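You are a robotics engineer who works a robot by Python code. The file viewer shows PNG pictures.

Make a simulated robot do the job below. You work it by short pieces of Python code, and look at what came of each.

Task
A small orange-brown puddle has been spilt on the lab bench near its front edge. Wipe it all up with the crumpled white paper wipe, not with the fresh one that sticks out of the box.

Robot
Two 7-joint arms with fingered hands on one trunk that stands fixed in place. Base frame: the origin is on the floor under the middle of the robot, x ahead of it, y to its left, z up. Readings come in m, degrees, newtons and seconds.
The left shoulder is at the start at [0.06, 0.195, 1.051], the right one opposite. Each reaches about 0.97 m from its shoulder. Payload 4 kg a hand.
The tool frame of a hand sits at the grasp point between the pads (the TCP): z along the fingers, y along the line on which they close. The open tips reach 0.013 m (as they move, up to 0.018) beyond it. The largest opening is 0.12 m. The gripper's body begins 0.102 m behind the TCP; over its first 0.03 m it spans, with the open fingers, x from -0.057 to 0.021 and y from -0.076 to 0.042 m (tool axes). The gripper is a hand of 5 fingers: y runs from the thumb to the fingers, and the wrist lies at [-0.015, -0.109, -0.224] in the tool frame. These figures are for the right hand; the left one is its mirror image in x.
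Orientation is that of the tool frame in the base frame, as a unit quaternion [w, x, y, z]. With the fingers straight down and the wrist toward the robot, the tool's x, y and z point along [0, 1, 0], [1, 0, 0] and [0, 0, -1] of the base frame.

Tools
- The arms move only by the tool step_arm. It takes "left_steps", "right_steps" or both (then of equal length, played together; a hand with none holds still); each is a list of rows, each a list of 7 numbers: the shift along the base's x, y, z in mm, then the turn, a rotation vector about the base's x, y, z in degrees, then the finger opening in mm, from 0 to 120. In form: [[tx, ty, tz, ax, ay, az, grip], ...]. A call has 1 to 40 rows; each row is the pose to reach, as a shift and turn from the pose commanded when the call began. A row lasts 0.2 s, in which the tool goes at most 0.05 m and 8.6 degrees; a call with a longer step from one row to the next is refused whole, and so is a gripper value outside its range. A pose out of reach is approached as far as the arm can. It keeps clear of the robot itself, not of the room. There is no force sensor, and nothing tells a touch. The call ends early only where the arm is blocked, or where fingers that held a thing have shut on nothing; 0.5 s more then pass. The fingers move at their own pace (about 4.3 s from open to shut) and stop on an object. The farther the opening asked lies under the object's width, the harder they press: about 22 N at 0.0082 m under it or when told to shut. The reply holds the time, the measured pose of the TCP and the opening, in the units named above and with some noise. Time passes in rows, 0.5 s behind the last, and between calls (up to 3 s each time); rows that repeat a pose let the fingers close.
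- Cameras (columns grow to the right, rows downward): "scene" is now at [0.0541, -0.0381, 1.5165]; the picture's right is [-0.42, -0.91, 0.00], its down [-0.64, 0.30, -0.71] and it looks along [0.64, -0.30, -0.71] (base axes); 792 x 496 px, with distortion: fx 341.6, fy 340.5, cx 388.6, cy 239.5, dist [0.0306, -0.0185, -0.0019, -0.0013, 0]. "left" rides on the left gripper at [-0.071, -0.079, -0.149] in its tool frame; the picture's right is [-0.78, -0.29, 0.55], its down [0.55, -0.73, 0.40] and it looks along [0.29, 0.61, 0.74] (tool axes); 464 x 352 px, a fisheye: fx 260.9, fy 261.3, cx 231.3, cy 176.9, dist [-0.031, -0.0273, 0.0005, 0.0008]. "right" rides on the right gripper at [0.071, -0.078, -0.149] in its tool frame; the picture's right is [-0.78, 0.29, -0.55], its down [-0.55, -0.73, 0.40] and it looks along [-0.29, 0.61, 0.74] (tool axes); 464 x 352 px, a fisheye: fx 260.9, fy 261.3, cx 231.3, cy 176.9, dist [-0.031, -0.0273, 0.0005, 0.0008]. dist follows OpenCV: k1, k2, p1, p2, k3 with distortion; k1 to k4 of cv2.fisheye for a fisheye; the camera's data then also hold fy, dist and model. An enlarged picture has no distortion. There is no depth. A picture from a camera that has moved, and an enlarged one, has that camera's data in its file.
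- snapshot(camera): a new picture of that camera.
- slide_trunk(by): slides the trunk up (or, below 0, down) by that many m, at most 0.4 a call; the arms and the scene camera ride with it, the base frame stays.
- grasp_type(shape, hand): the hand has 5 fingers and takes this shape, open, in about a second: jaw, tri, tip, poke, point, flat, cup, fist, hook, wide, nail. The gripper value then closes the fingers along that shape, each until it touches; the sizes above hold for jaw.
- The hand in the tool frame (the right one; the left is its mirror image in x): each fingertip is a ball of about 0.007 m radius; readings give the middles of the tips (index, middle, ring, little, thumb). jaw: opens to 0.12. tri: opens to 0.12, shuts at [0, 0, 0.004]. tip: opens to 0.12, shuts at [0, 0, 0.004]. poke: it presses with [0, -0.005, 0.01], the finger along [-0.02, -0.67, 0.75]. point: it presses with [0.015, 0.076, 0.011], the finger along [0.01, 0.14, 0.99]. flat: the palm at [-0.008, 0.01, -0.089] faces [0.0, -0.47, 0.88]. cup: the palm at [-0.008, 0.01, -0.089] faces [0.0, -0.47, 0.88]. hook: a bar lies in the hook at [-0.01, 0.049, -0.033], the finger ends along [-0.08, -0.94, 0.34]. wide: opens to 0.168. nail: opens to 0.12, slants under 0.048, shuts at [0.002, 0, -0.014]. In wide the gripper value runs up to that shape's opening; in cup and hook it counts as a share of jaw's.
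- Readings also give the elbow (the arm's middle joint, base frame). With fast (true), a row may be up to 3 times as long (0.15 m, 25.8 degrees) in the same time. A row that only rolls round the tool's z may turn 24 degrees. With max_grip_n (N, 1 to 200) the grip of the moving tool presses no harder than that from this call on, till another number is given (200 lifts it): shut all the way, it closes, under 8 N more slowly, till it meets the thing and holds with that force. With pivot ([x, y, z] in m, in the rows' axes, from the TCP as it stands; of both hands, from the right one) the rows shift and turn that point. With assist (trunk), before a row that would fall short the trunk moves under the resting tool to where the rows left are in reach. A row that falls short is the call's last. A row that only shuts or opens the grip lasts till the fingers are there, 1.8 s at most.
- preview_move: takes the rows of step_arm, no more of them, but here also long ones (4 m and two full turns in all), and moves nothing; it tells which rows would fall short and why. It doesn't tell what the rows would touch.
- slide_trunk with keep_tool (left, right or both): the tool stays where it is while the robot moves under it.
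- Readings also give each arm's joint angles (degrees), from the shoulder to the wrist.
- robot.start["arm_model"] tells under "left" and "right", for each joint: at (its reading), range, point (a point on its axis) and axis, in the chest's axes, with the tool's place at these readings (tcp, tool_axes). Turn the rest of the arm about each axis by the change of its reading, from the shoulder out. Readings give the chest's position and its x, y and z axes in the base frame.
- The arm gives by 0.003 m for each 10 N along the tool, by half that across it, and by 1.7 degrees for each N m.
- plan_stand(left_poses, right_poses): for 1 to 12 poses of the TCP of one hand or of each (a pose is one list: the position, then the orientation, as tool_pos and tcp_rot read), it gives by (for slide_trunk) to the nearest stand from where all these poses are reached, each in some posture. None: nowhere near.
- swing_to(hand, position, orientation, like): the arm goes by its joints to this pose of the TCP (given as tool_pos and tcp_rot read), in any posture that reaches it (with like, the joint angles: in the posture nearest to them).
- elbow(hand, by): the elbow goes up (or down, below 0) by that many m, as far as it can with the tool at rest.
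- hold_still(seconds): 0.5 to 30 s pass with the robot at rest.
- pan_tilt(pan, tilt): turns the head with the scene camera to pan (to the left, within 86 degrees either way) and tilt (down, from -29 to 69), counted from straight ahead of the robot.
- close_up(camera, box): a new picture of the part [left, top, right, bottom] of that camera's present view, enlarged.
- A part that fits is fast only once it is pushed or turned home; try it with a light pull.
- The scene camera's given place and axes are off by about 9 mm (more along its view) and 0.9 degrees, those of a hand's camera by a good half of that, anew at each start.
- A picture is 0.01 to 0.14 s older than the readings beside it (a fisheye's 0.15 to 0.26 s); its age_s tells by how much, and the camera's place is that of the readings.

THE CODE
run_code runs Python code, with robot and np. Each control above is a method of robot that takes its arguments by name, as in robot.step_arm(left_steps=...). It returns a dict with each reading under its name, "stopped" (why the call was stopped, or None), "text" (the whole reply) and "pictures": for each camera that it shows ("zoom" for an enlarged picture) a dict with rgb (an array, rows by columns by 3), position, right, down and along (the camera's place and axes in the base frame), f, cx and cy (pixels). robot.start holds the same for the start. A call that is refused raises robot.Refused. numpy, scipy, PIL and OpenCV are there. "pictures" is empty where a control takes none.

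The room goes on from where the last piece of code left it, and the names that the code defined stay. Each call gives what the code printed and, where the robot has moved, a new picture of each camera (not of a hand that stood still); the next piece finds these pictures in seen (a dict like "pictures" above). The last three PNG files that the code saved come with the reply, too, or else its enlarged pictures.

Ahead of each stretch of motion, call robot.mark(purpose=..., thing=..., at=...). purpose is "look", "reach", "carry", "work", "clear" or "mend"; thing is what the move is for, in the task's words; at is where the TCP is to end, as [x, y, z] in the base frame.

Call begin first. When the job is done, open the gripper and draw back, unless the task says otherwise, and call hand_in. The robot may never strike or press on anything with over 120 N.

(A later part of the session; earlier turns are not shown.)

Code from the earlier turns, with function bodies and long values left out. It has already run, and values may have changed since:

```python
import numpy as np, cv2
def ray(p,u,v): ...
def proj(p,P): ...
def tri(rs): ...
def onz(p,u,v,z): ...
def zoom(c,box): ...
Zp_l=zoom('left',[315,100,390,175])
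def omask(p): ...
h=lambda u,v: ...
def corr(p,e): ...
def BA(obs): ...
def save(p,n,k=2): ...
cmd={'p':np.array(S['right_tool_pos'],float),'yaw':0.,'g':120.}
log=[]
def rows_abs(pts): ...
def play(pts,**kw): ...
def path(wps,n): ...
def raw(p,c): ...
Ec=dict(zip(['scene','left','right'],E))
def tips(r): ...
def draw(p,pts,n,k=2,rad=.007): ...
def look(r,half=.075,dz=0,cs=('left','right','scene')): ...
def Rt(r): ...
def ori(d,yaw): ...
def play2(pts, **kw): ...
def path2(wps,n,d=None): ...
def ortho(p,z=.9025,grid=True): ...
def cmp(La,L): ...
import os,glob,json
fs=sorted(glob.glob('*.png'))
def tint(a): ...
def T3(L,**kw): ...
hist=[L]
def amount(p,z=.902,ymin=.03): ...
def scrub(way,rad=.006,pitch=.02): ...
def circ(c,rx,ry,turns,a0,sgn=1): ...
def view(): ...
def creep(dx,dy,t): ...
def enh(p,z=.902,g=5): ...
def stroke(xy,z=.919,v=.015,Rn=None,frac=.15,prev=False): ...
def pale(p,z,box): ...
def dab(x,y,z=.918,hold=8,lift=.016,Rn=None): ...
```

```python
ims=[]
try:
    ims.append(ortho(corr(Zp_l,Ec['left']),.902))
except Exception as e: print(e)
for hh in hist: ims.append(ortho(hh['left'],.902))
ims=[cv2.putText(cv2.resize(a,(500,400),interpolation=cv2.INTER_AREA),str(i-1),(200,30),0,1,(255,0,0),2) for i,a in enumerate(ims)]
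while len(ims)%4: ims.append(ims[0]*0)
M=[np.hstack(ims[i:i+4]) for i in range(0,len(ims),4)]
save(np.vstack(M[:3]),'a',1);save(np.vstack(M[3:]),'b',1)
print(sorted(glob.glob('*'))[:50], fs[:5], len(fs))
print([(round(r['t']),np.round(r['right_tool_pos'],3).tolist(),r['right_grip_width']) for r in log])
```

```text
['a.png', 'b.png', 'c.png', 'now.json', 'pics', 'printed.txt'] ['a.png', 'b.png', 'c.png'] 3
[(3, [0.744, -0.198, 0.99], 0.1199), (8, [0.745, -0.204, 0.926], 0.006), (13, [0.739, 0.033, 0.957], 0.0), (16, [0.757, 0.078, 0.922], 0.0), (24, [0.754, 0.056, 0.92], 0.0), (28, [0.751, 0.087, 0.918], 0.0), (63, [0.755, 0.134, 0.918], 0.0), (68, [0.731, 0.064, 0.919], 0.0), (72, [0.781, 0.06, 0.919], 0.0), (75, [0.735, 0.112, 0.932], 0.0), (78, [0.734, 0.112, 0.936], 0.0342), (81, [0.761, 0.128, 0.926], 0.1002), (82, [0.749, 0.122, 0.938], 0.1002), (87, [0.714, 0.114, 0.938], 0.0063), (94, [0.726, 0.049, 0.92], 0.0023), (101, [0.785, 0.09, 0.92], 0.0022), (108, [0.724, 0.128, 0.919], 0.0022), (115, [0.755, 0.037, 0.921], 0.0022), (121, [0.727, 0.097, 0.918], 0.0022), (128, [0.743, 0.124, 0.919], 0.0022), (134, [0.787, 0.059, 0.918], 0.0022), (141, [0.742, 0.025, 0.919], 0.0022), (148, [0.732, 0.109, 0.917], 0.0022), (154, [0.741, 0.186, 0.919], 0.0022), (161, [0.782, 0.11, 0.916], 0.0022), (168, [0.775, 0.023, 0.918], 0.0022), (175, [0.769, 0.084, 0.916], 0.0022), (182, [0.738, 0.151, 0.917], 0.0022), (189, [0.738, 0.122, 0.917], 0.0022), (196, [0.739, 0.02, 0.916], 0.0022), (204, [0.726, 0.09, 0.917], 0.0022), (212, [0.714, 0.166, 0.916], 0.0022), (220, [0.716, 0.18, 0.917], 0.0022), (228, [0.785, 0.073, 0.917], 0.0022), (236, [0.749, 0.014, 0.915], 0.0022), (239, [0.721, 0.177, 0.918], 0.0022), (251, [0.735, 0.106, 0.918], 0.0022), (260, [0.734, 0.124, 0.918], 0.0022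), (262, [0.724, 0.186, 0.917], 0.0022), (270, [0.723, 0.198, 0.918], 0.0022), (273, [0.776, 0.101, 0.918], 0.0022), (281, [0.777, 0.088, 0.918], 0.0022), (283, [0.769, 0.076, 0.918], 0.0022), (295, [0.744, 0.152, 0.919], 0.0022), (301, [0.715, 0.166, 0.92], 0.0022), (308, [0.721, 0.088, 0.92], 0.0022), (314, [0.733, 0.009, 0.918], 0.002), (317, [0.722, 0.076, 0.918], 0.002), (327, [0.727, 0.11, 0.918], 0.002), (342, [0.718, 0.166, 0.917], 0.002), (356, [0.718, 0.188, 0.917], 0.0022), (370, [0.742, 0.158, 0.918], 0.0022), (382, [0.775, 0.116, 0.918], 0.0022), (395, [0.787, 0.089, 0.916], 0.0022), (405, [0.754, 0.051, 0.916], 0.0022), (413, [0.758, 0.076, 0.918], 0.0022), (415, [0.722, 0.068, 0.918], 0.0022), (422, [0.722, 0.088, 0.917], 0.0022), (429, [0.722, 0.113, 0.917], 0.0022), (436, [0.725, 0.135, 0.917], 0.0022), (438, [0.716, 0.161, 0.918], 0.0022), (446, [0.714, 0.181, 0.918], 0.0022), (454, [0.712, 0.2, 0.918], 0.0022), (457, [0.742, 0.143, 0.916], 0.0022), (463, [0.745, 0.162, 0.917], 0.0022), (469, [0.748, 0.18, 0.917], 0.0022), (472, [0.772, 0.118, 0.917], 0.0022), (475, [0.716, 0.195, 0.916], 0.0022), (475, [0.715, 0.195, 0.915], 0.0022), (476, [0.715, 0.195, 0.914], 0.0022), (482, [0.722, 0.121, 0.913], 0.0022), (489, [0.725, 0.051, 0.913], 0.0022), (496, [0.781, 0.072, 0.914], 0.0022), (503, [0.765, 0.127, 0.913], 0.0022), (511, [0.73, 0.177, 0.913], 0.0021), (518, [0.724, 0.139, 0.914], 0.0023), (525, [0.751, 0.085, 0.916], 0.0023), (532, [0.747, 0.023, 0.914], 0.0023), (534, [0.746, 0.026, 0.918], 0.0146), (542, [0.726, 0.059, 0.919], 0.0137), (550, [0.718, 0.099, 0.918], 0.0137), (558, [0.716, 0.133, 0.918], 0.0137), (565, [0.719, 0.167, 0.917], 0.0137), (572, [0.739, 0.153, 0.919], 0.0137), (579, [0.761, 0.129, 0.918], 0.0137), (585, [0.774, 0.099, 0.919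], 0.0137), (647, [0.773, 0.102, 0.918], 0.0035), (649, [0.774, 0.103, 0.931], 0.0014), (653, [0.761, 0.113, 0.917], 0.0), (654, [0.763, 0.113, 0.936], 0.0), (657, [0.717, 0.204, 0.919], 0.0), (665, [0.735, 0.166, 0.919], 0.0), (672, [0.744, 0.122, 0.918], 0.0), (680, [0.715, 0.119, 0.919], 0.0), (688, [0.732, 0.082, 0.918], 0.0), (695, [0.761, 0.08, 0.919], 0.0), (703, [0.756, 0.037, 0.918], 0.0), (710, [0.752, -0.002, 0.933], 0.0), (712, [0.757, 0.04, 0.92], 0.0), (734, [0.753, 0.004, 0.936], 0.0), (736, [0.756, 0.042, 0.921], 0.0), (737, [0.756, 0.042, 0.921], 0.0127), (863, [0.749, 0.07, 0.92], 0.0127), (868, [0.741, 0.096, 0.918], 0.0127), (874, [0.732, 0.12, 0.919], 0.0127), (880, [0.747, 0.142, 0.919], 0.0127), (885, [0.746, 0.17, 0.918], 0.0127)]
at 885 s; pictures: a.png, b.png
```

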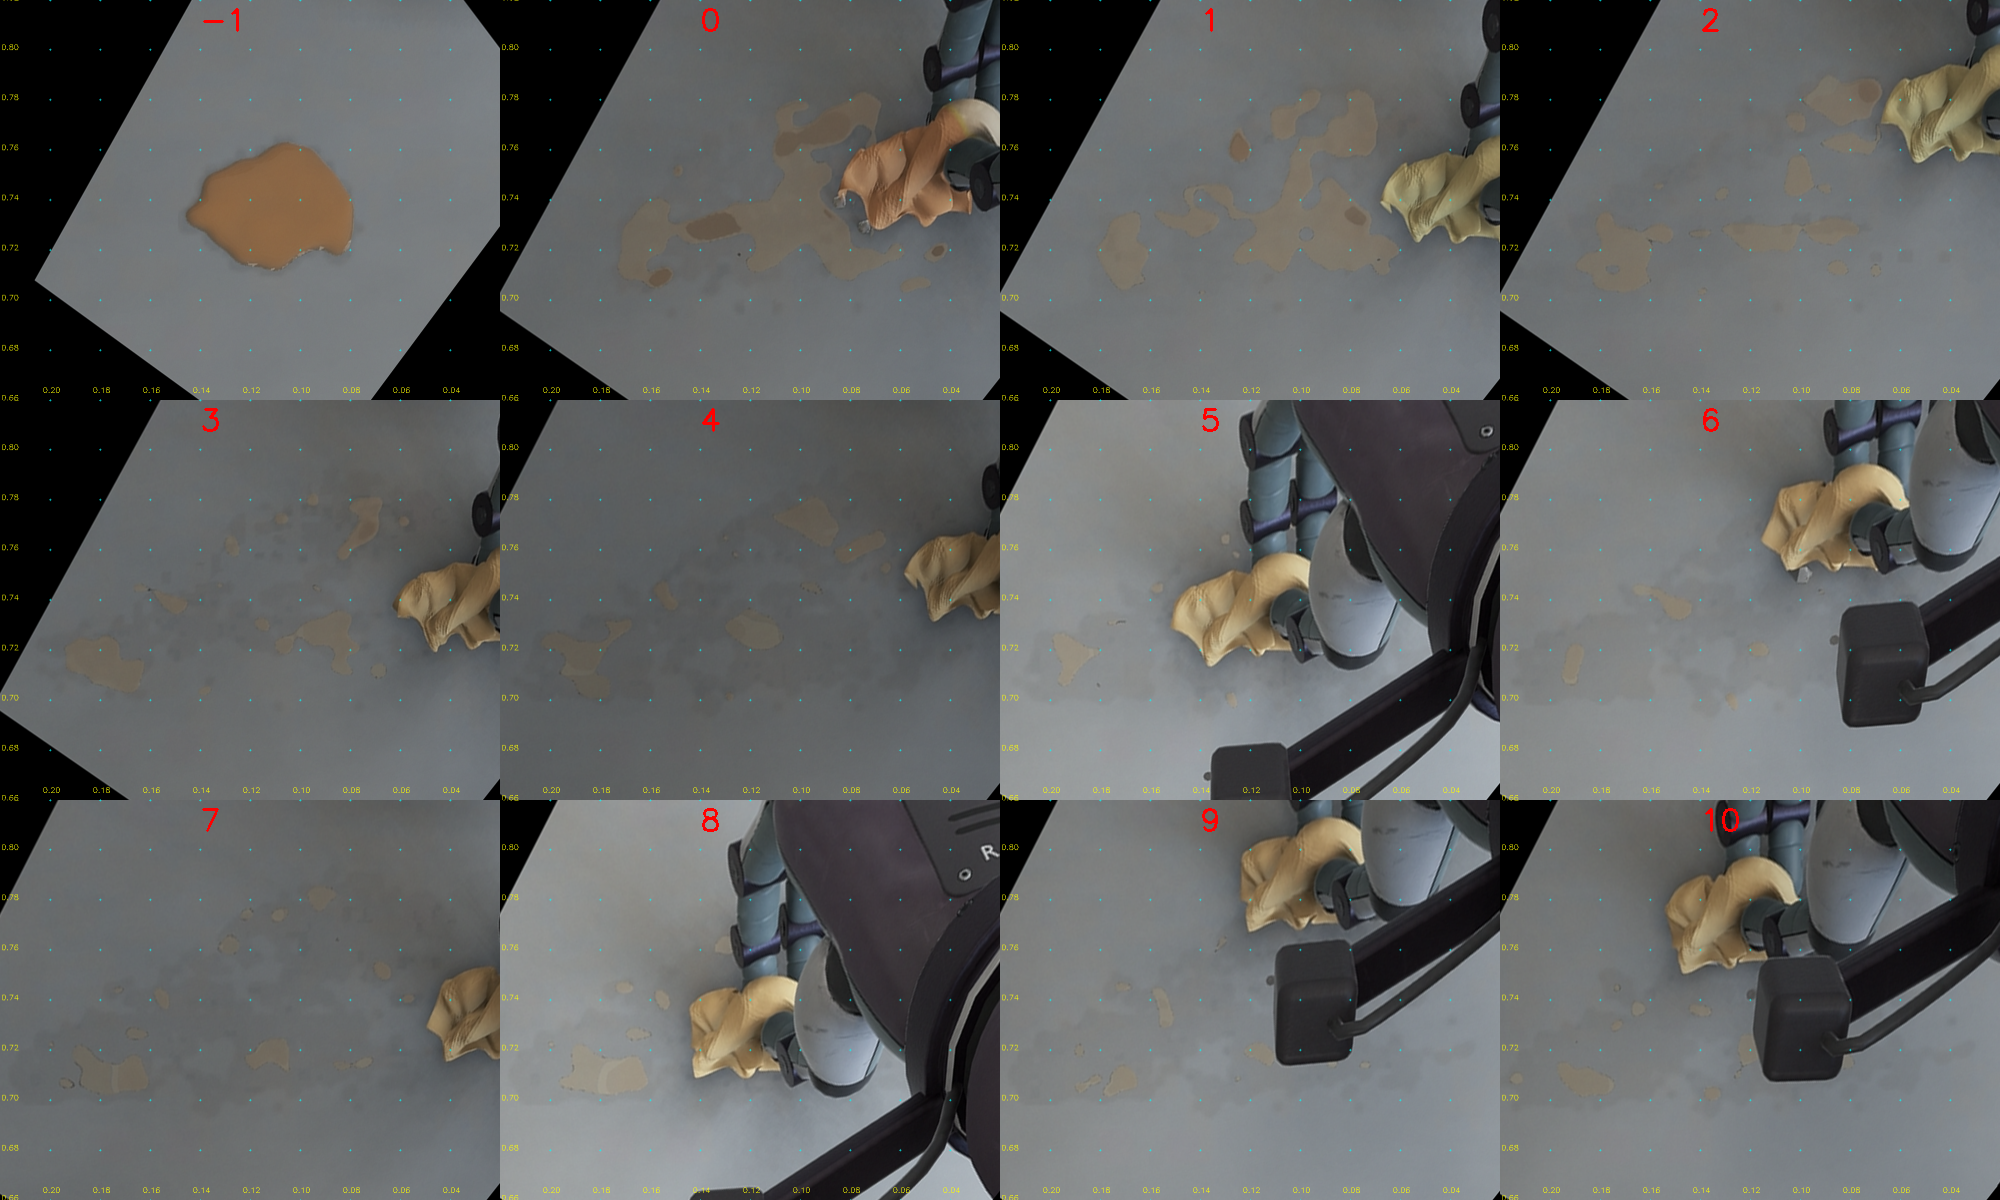

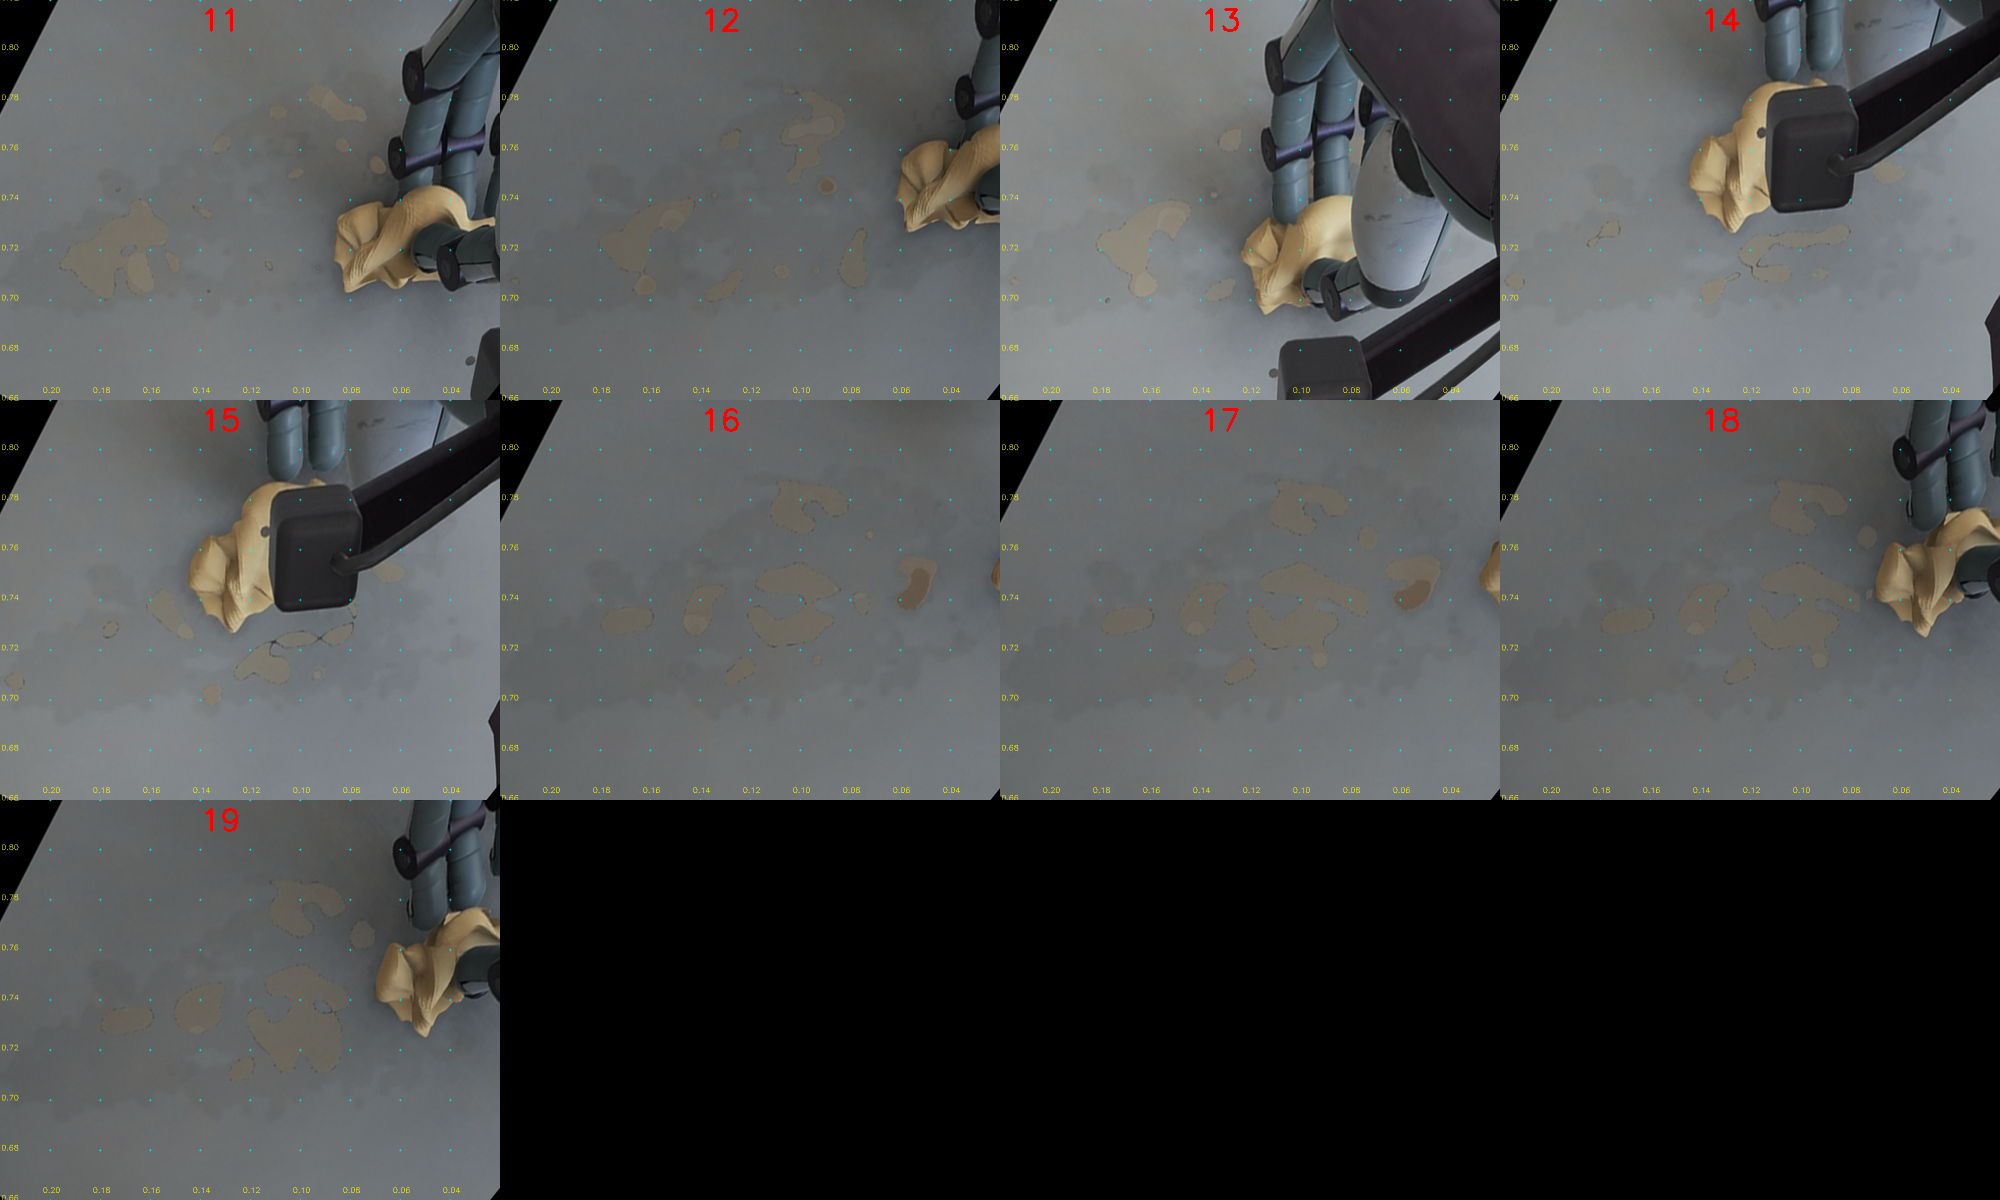

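```python
A0=look([.728,.175,.905],half=.03,cs=('left','right'))
robot.mark(purpose='work',thing='wipe the puddle with the crumpled paper wipe',at=[float(x) for x in cmd['p']])
robot.hold_still(seconds=5)
A1=look([.728,.175,.905],half=.03,cs=('left','right'))
robot.hold_still(seconds=20)
A2=look([.728,.175,.905],half=.03,cs=('left','right'))
for c,n in (('left','a'),('right','b')):
    save(np.hstack([cv2.resize(A[c]['rgb'],(660,660),interpolation=cv2.INTER_AREA) for A in (A0,A1,A2)]),n,1)
```

```text
at 910 s; pictures: scene, a.png, b.png
```

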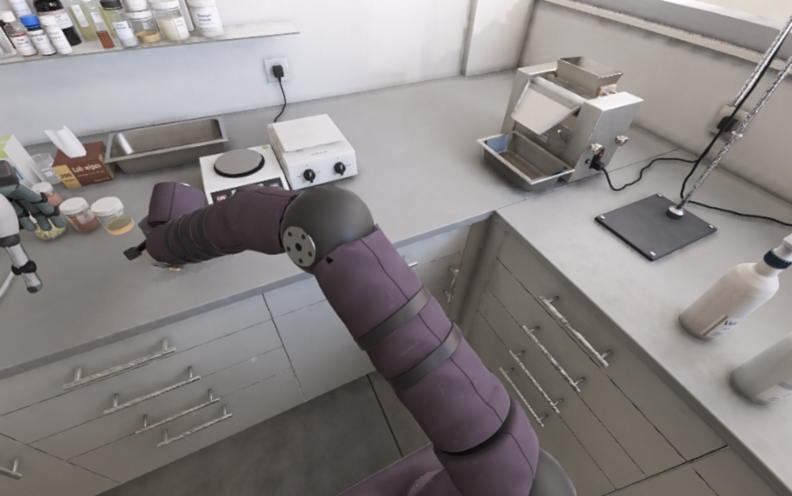

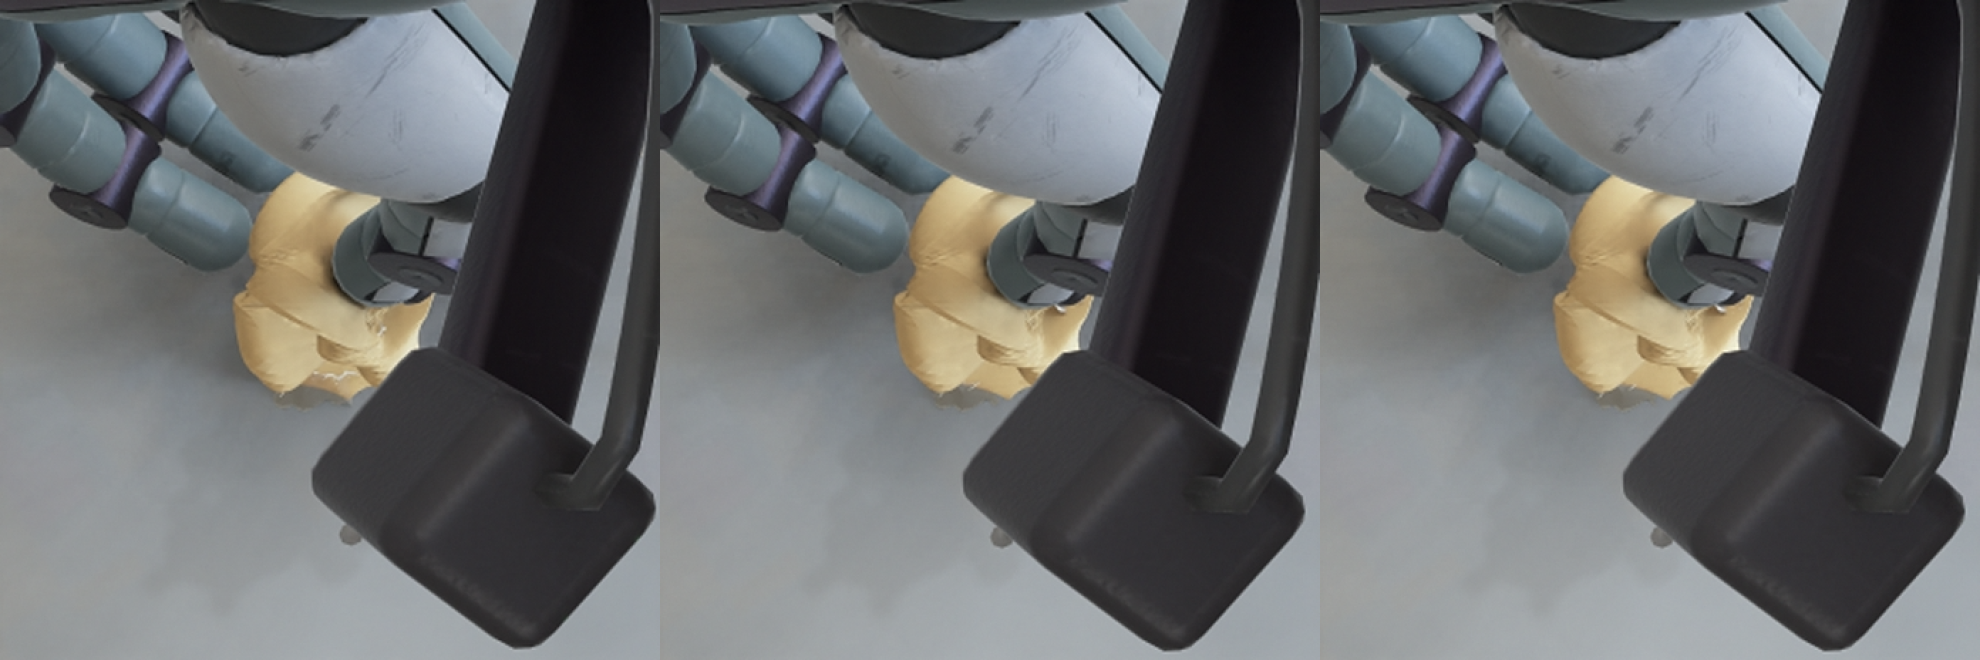

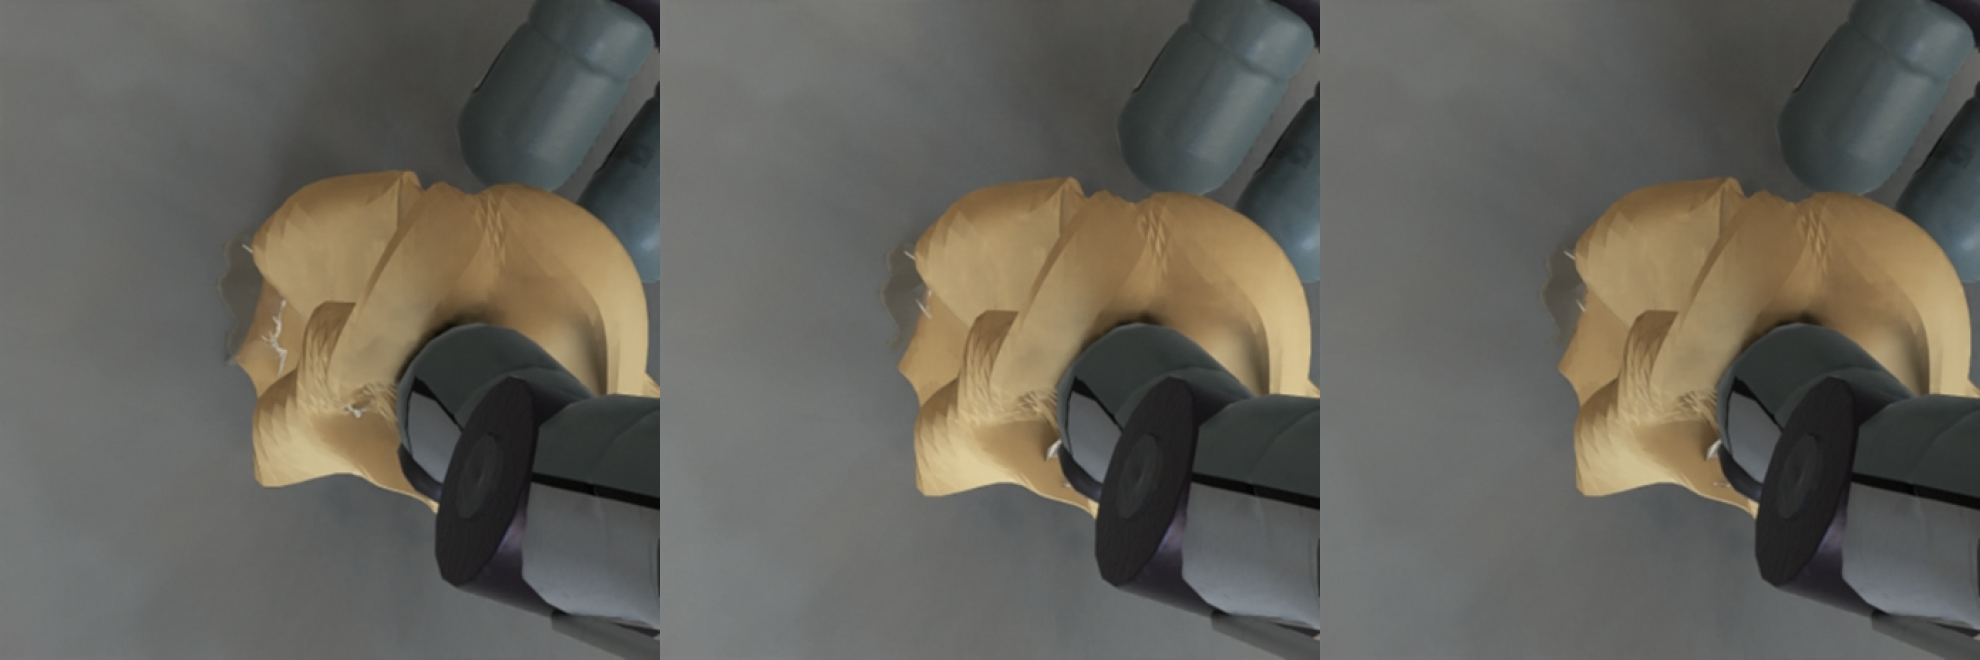

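```python
def crop(p,C,half=.045,n=660):
    u,v=proj(p,np.array(C))[0];w=p['f']*half/np.linalg.norm(np.array(C)-p['position'])
    M=np.array([[n/2/w,0,n/2-u*n/2/w],[0,n/2/w,n/2-v*n/2/w]])
    return cv2.warpAffine(p['rgb'],M,(n,n),flags=cv2.INTER_CUBIC)
Cs=[(0,[.755,.045,.915]),(1,[.742,.033,.915]),(3,[.739,.028,.915])]
save(np.vstack([np.hstack([crop(hist[i][c],C) for i,C in Cs]) for c in ('left','right')]),'a',1)
print(len(glob.glob('pics/*')),sorted(glob.glob('pics/*'))[:20])
```

```text
760 ['pics/000_left.json', 'pics/000_left.png', 'pics/000_right.json', 'pics/000_right.png', 'pics/000_scene.json', 'pics/000_scene.png', 'pics/001_left.json', 'pics/001_left.png', 'pics/001_right.json', 'pics/001_right.png', 'pics/001_scene.json', 'pics/001_scene.png', 'pics/002_zoom.json', 'pics/002_zoom.png', 'pics/003_zoom.json', 'pics/003_zoom.png', 'pics/004_zoom.json', 'pics/004_zoom.png', 'pics/005_zoom.json', 'pics/005_zoom.png']
at 910 s; pictures: a.png
```

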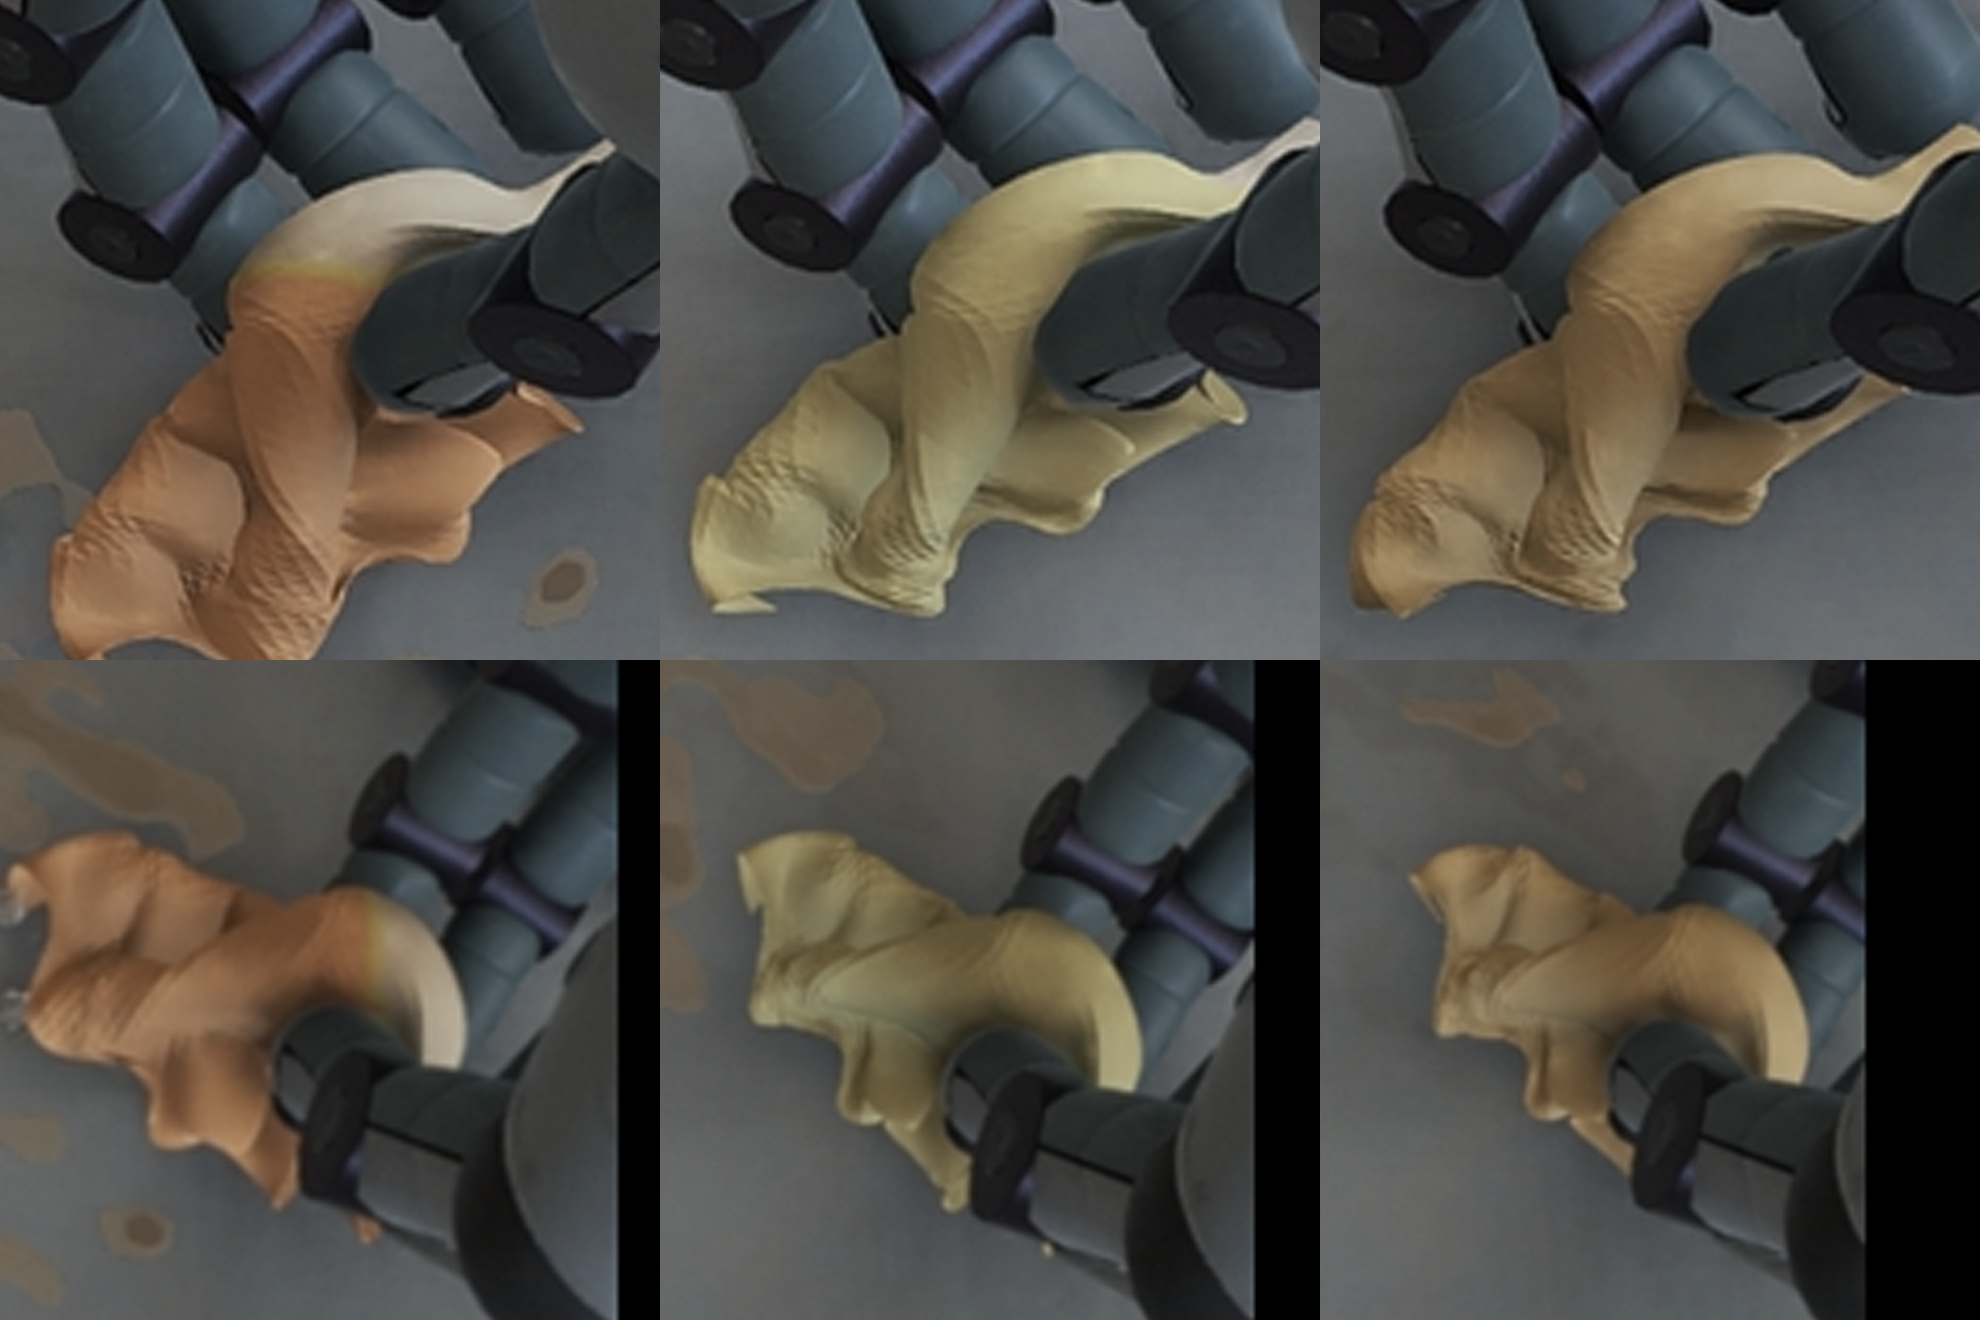

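```python
cmd['g']=7
r=stroke([(0.753,0.160),(0.756,0.140),(0.750,0.110),(0.748,0.060)],z=.9175,v=.004)
L=view();hist.append(L)
```

```text
stopped None t 918.2 cmd [0.7558 0.1441 0.9175] pos [0.7553, 0.1429, 0.917] roterr [-0.0858  0.3282  0.1858] grip 0.0061
[[0.0059, 0.0112, 0.0046], [-0.0105, 0.0101, 0.0044], [-0.0278, 0.0112, 0.0002], [-0.0426, 0.0141, -0.0144], [0.0005, -0.0113, 0.0037]] [-27.2, 56.9, 1.3, 76.9, -57.1, 16.1, 41.3] [0.3387, -0.1128, 1.2493]
stopped None t 925.7 cmd [0.7508 0.1158 0.9175] pos [0.7498, 0.1149, 0.9164] roterr [-0.0858  0.3282  0.1858] grip 0.0061
[[0.0059, 0.0112, 0.0046], [-0.0105, 0.0101, 0.0044], [-0.0278, 0.0112, 0.0002], [-0.0426, 0.0141, -0.0144], [0.0005, -0.0113, 0.0037]] [-26.8, 53.6, -1.2, 82.0, -57.0, 12.7, 41.4] [0.3335, -0.1276, 1.2657]
stopped None t 932.9 cmd [0.7487 0.0877 0.9175] pos [0.7481, 0.0862, 0.9172] roterr [-0.0858  0.3282  0.1858] grip 0.0061
[[0.0059, 0.0112, 0.0046], [-0.0105, 0.0101, 0.0044], [-0.0278, 0.0112, 0.0002], [-0.0426, 0.0141, -0.0144], [0.0005, -0.0113, 0.0037]] [-24.8, 51.0, -1.5, 85.4, -57.7, 10.9, 40.6] [0.3302, -0.1444, 1.2737]
stopped None t 940.3 cmd [0.748  0.06   0.9175] pos [0.7472, 0.0579, 0.9184] roterr [-0.0858  0.3282  0.1858] grip 0.0061
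[[0.0059, 0.0112, 0.0046], [-0.0105, 0.0101, 0.0044], [-0.0278, 0.0112, 0.0002], [-0.0426, 0.0141, -0.0144], [0.0005, -0.0113, 0.0037]] [-22.3, 48.8, -1.1, 88.0, -57.5, 9.5, 38.5] [0.3295, -0.1614, 1.281]
at 940 s; pictures: scene, right, a.png, b.png, c.png
```

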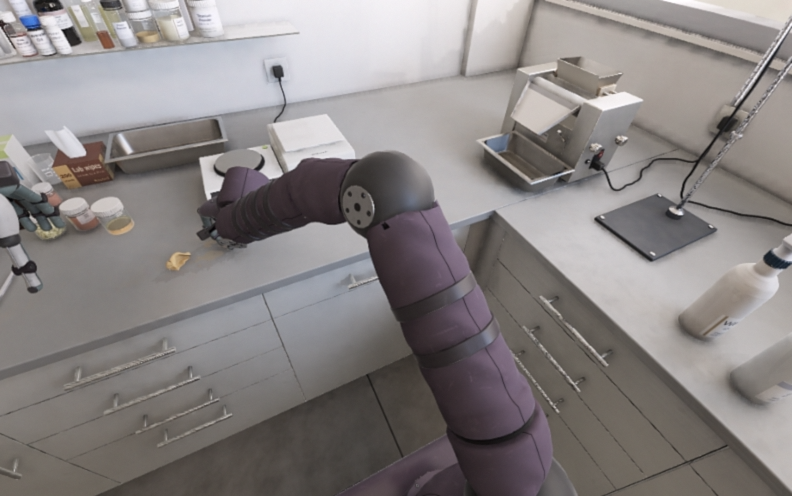

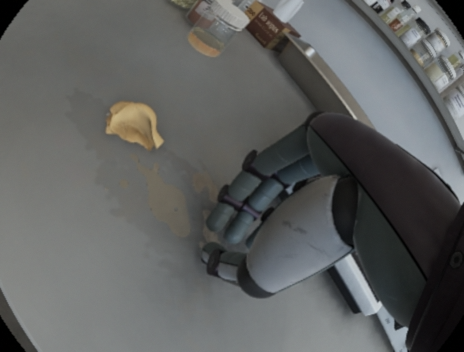

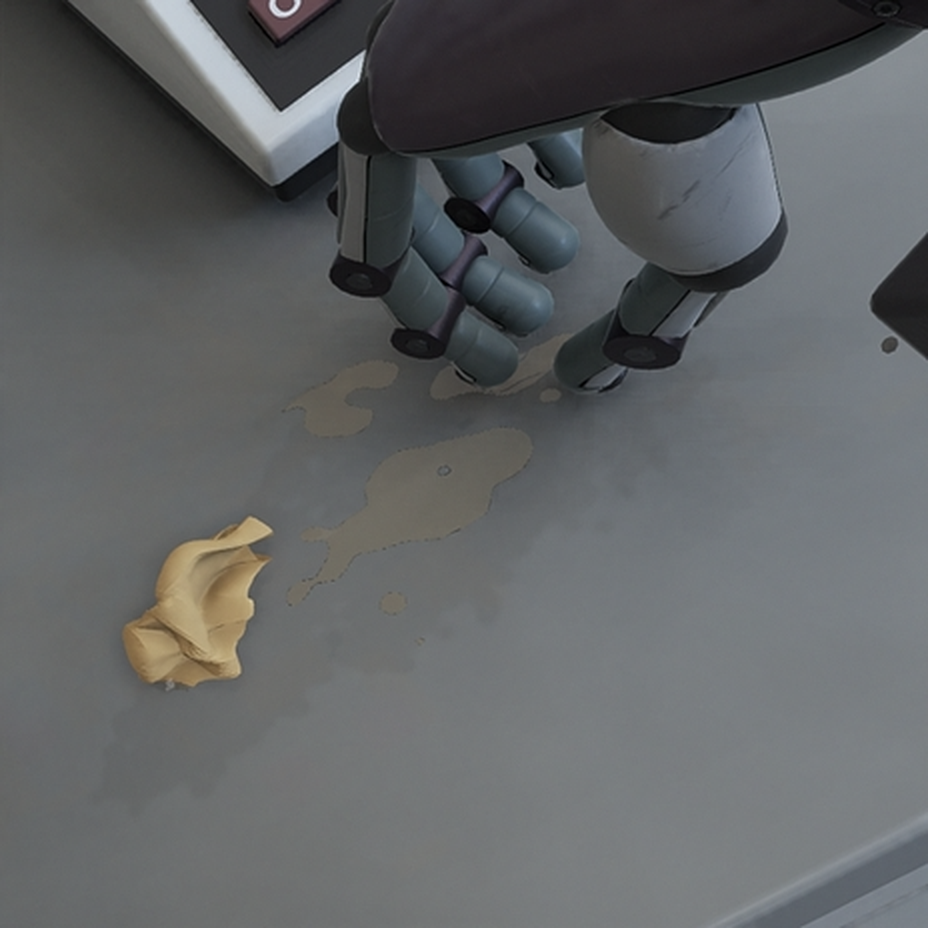

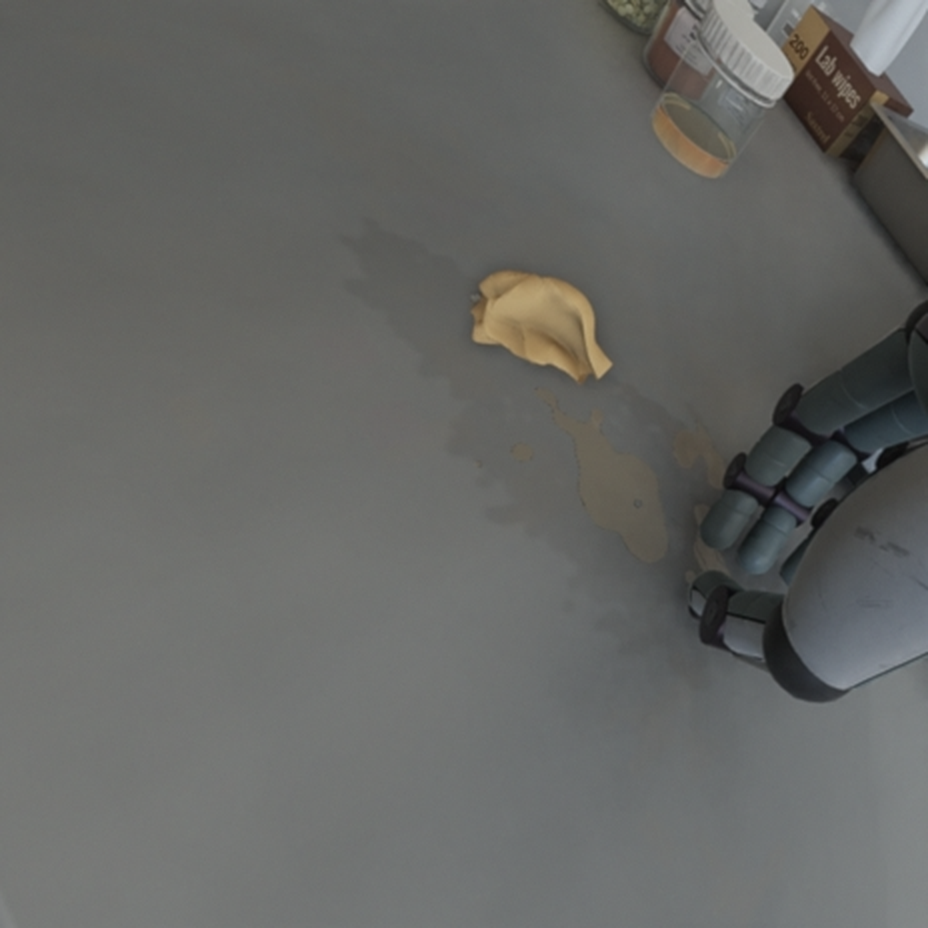

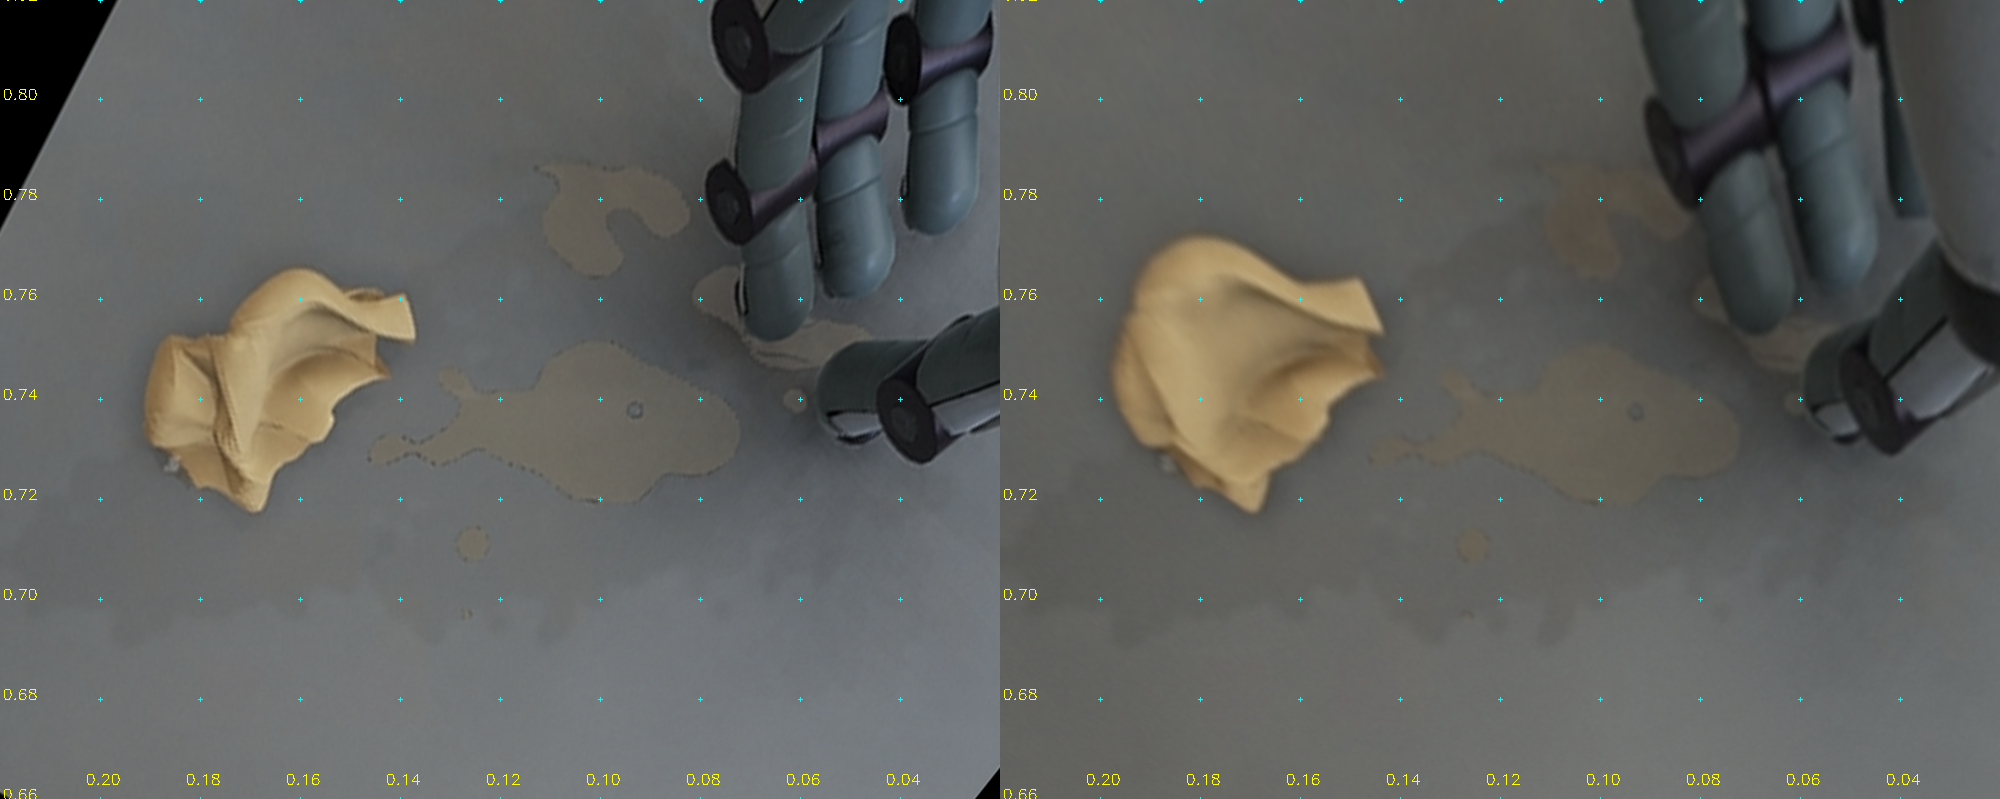

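```python
Lf=look([.74,.165,.91],half=.04)
```

```text
at 940 s; pictures: a.png, b.png, c.png
```

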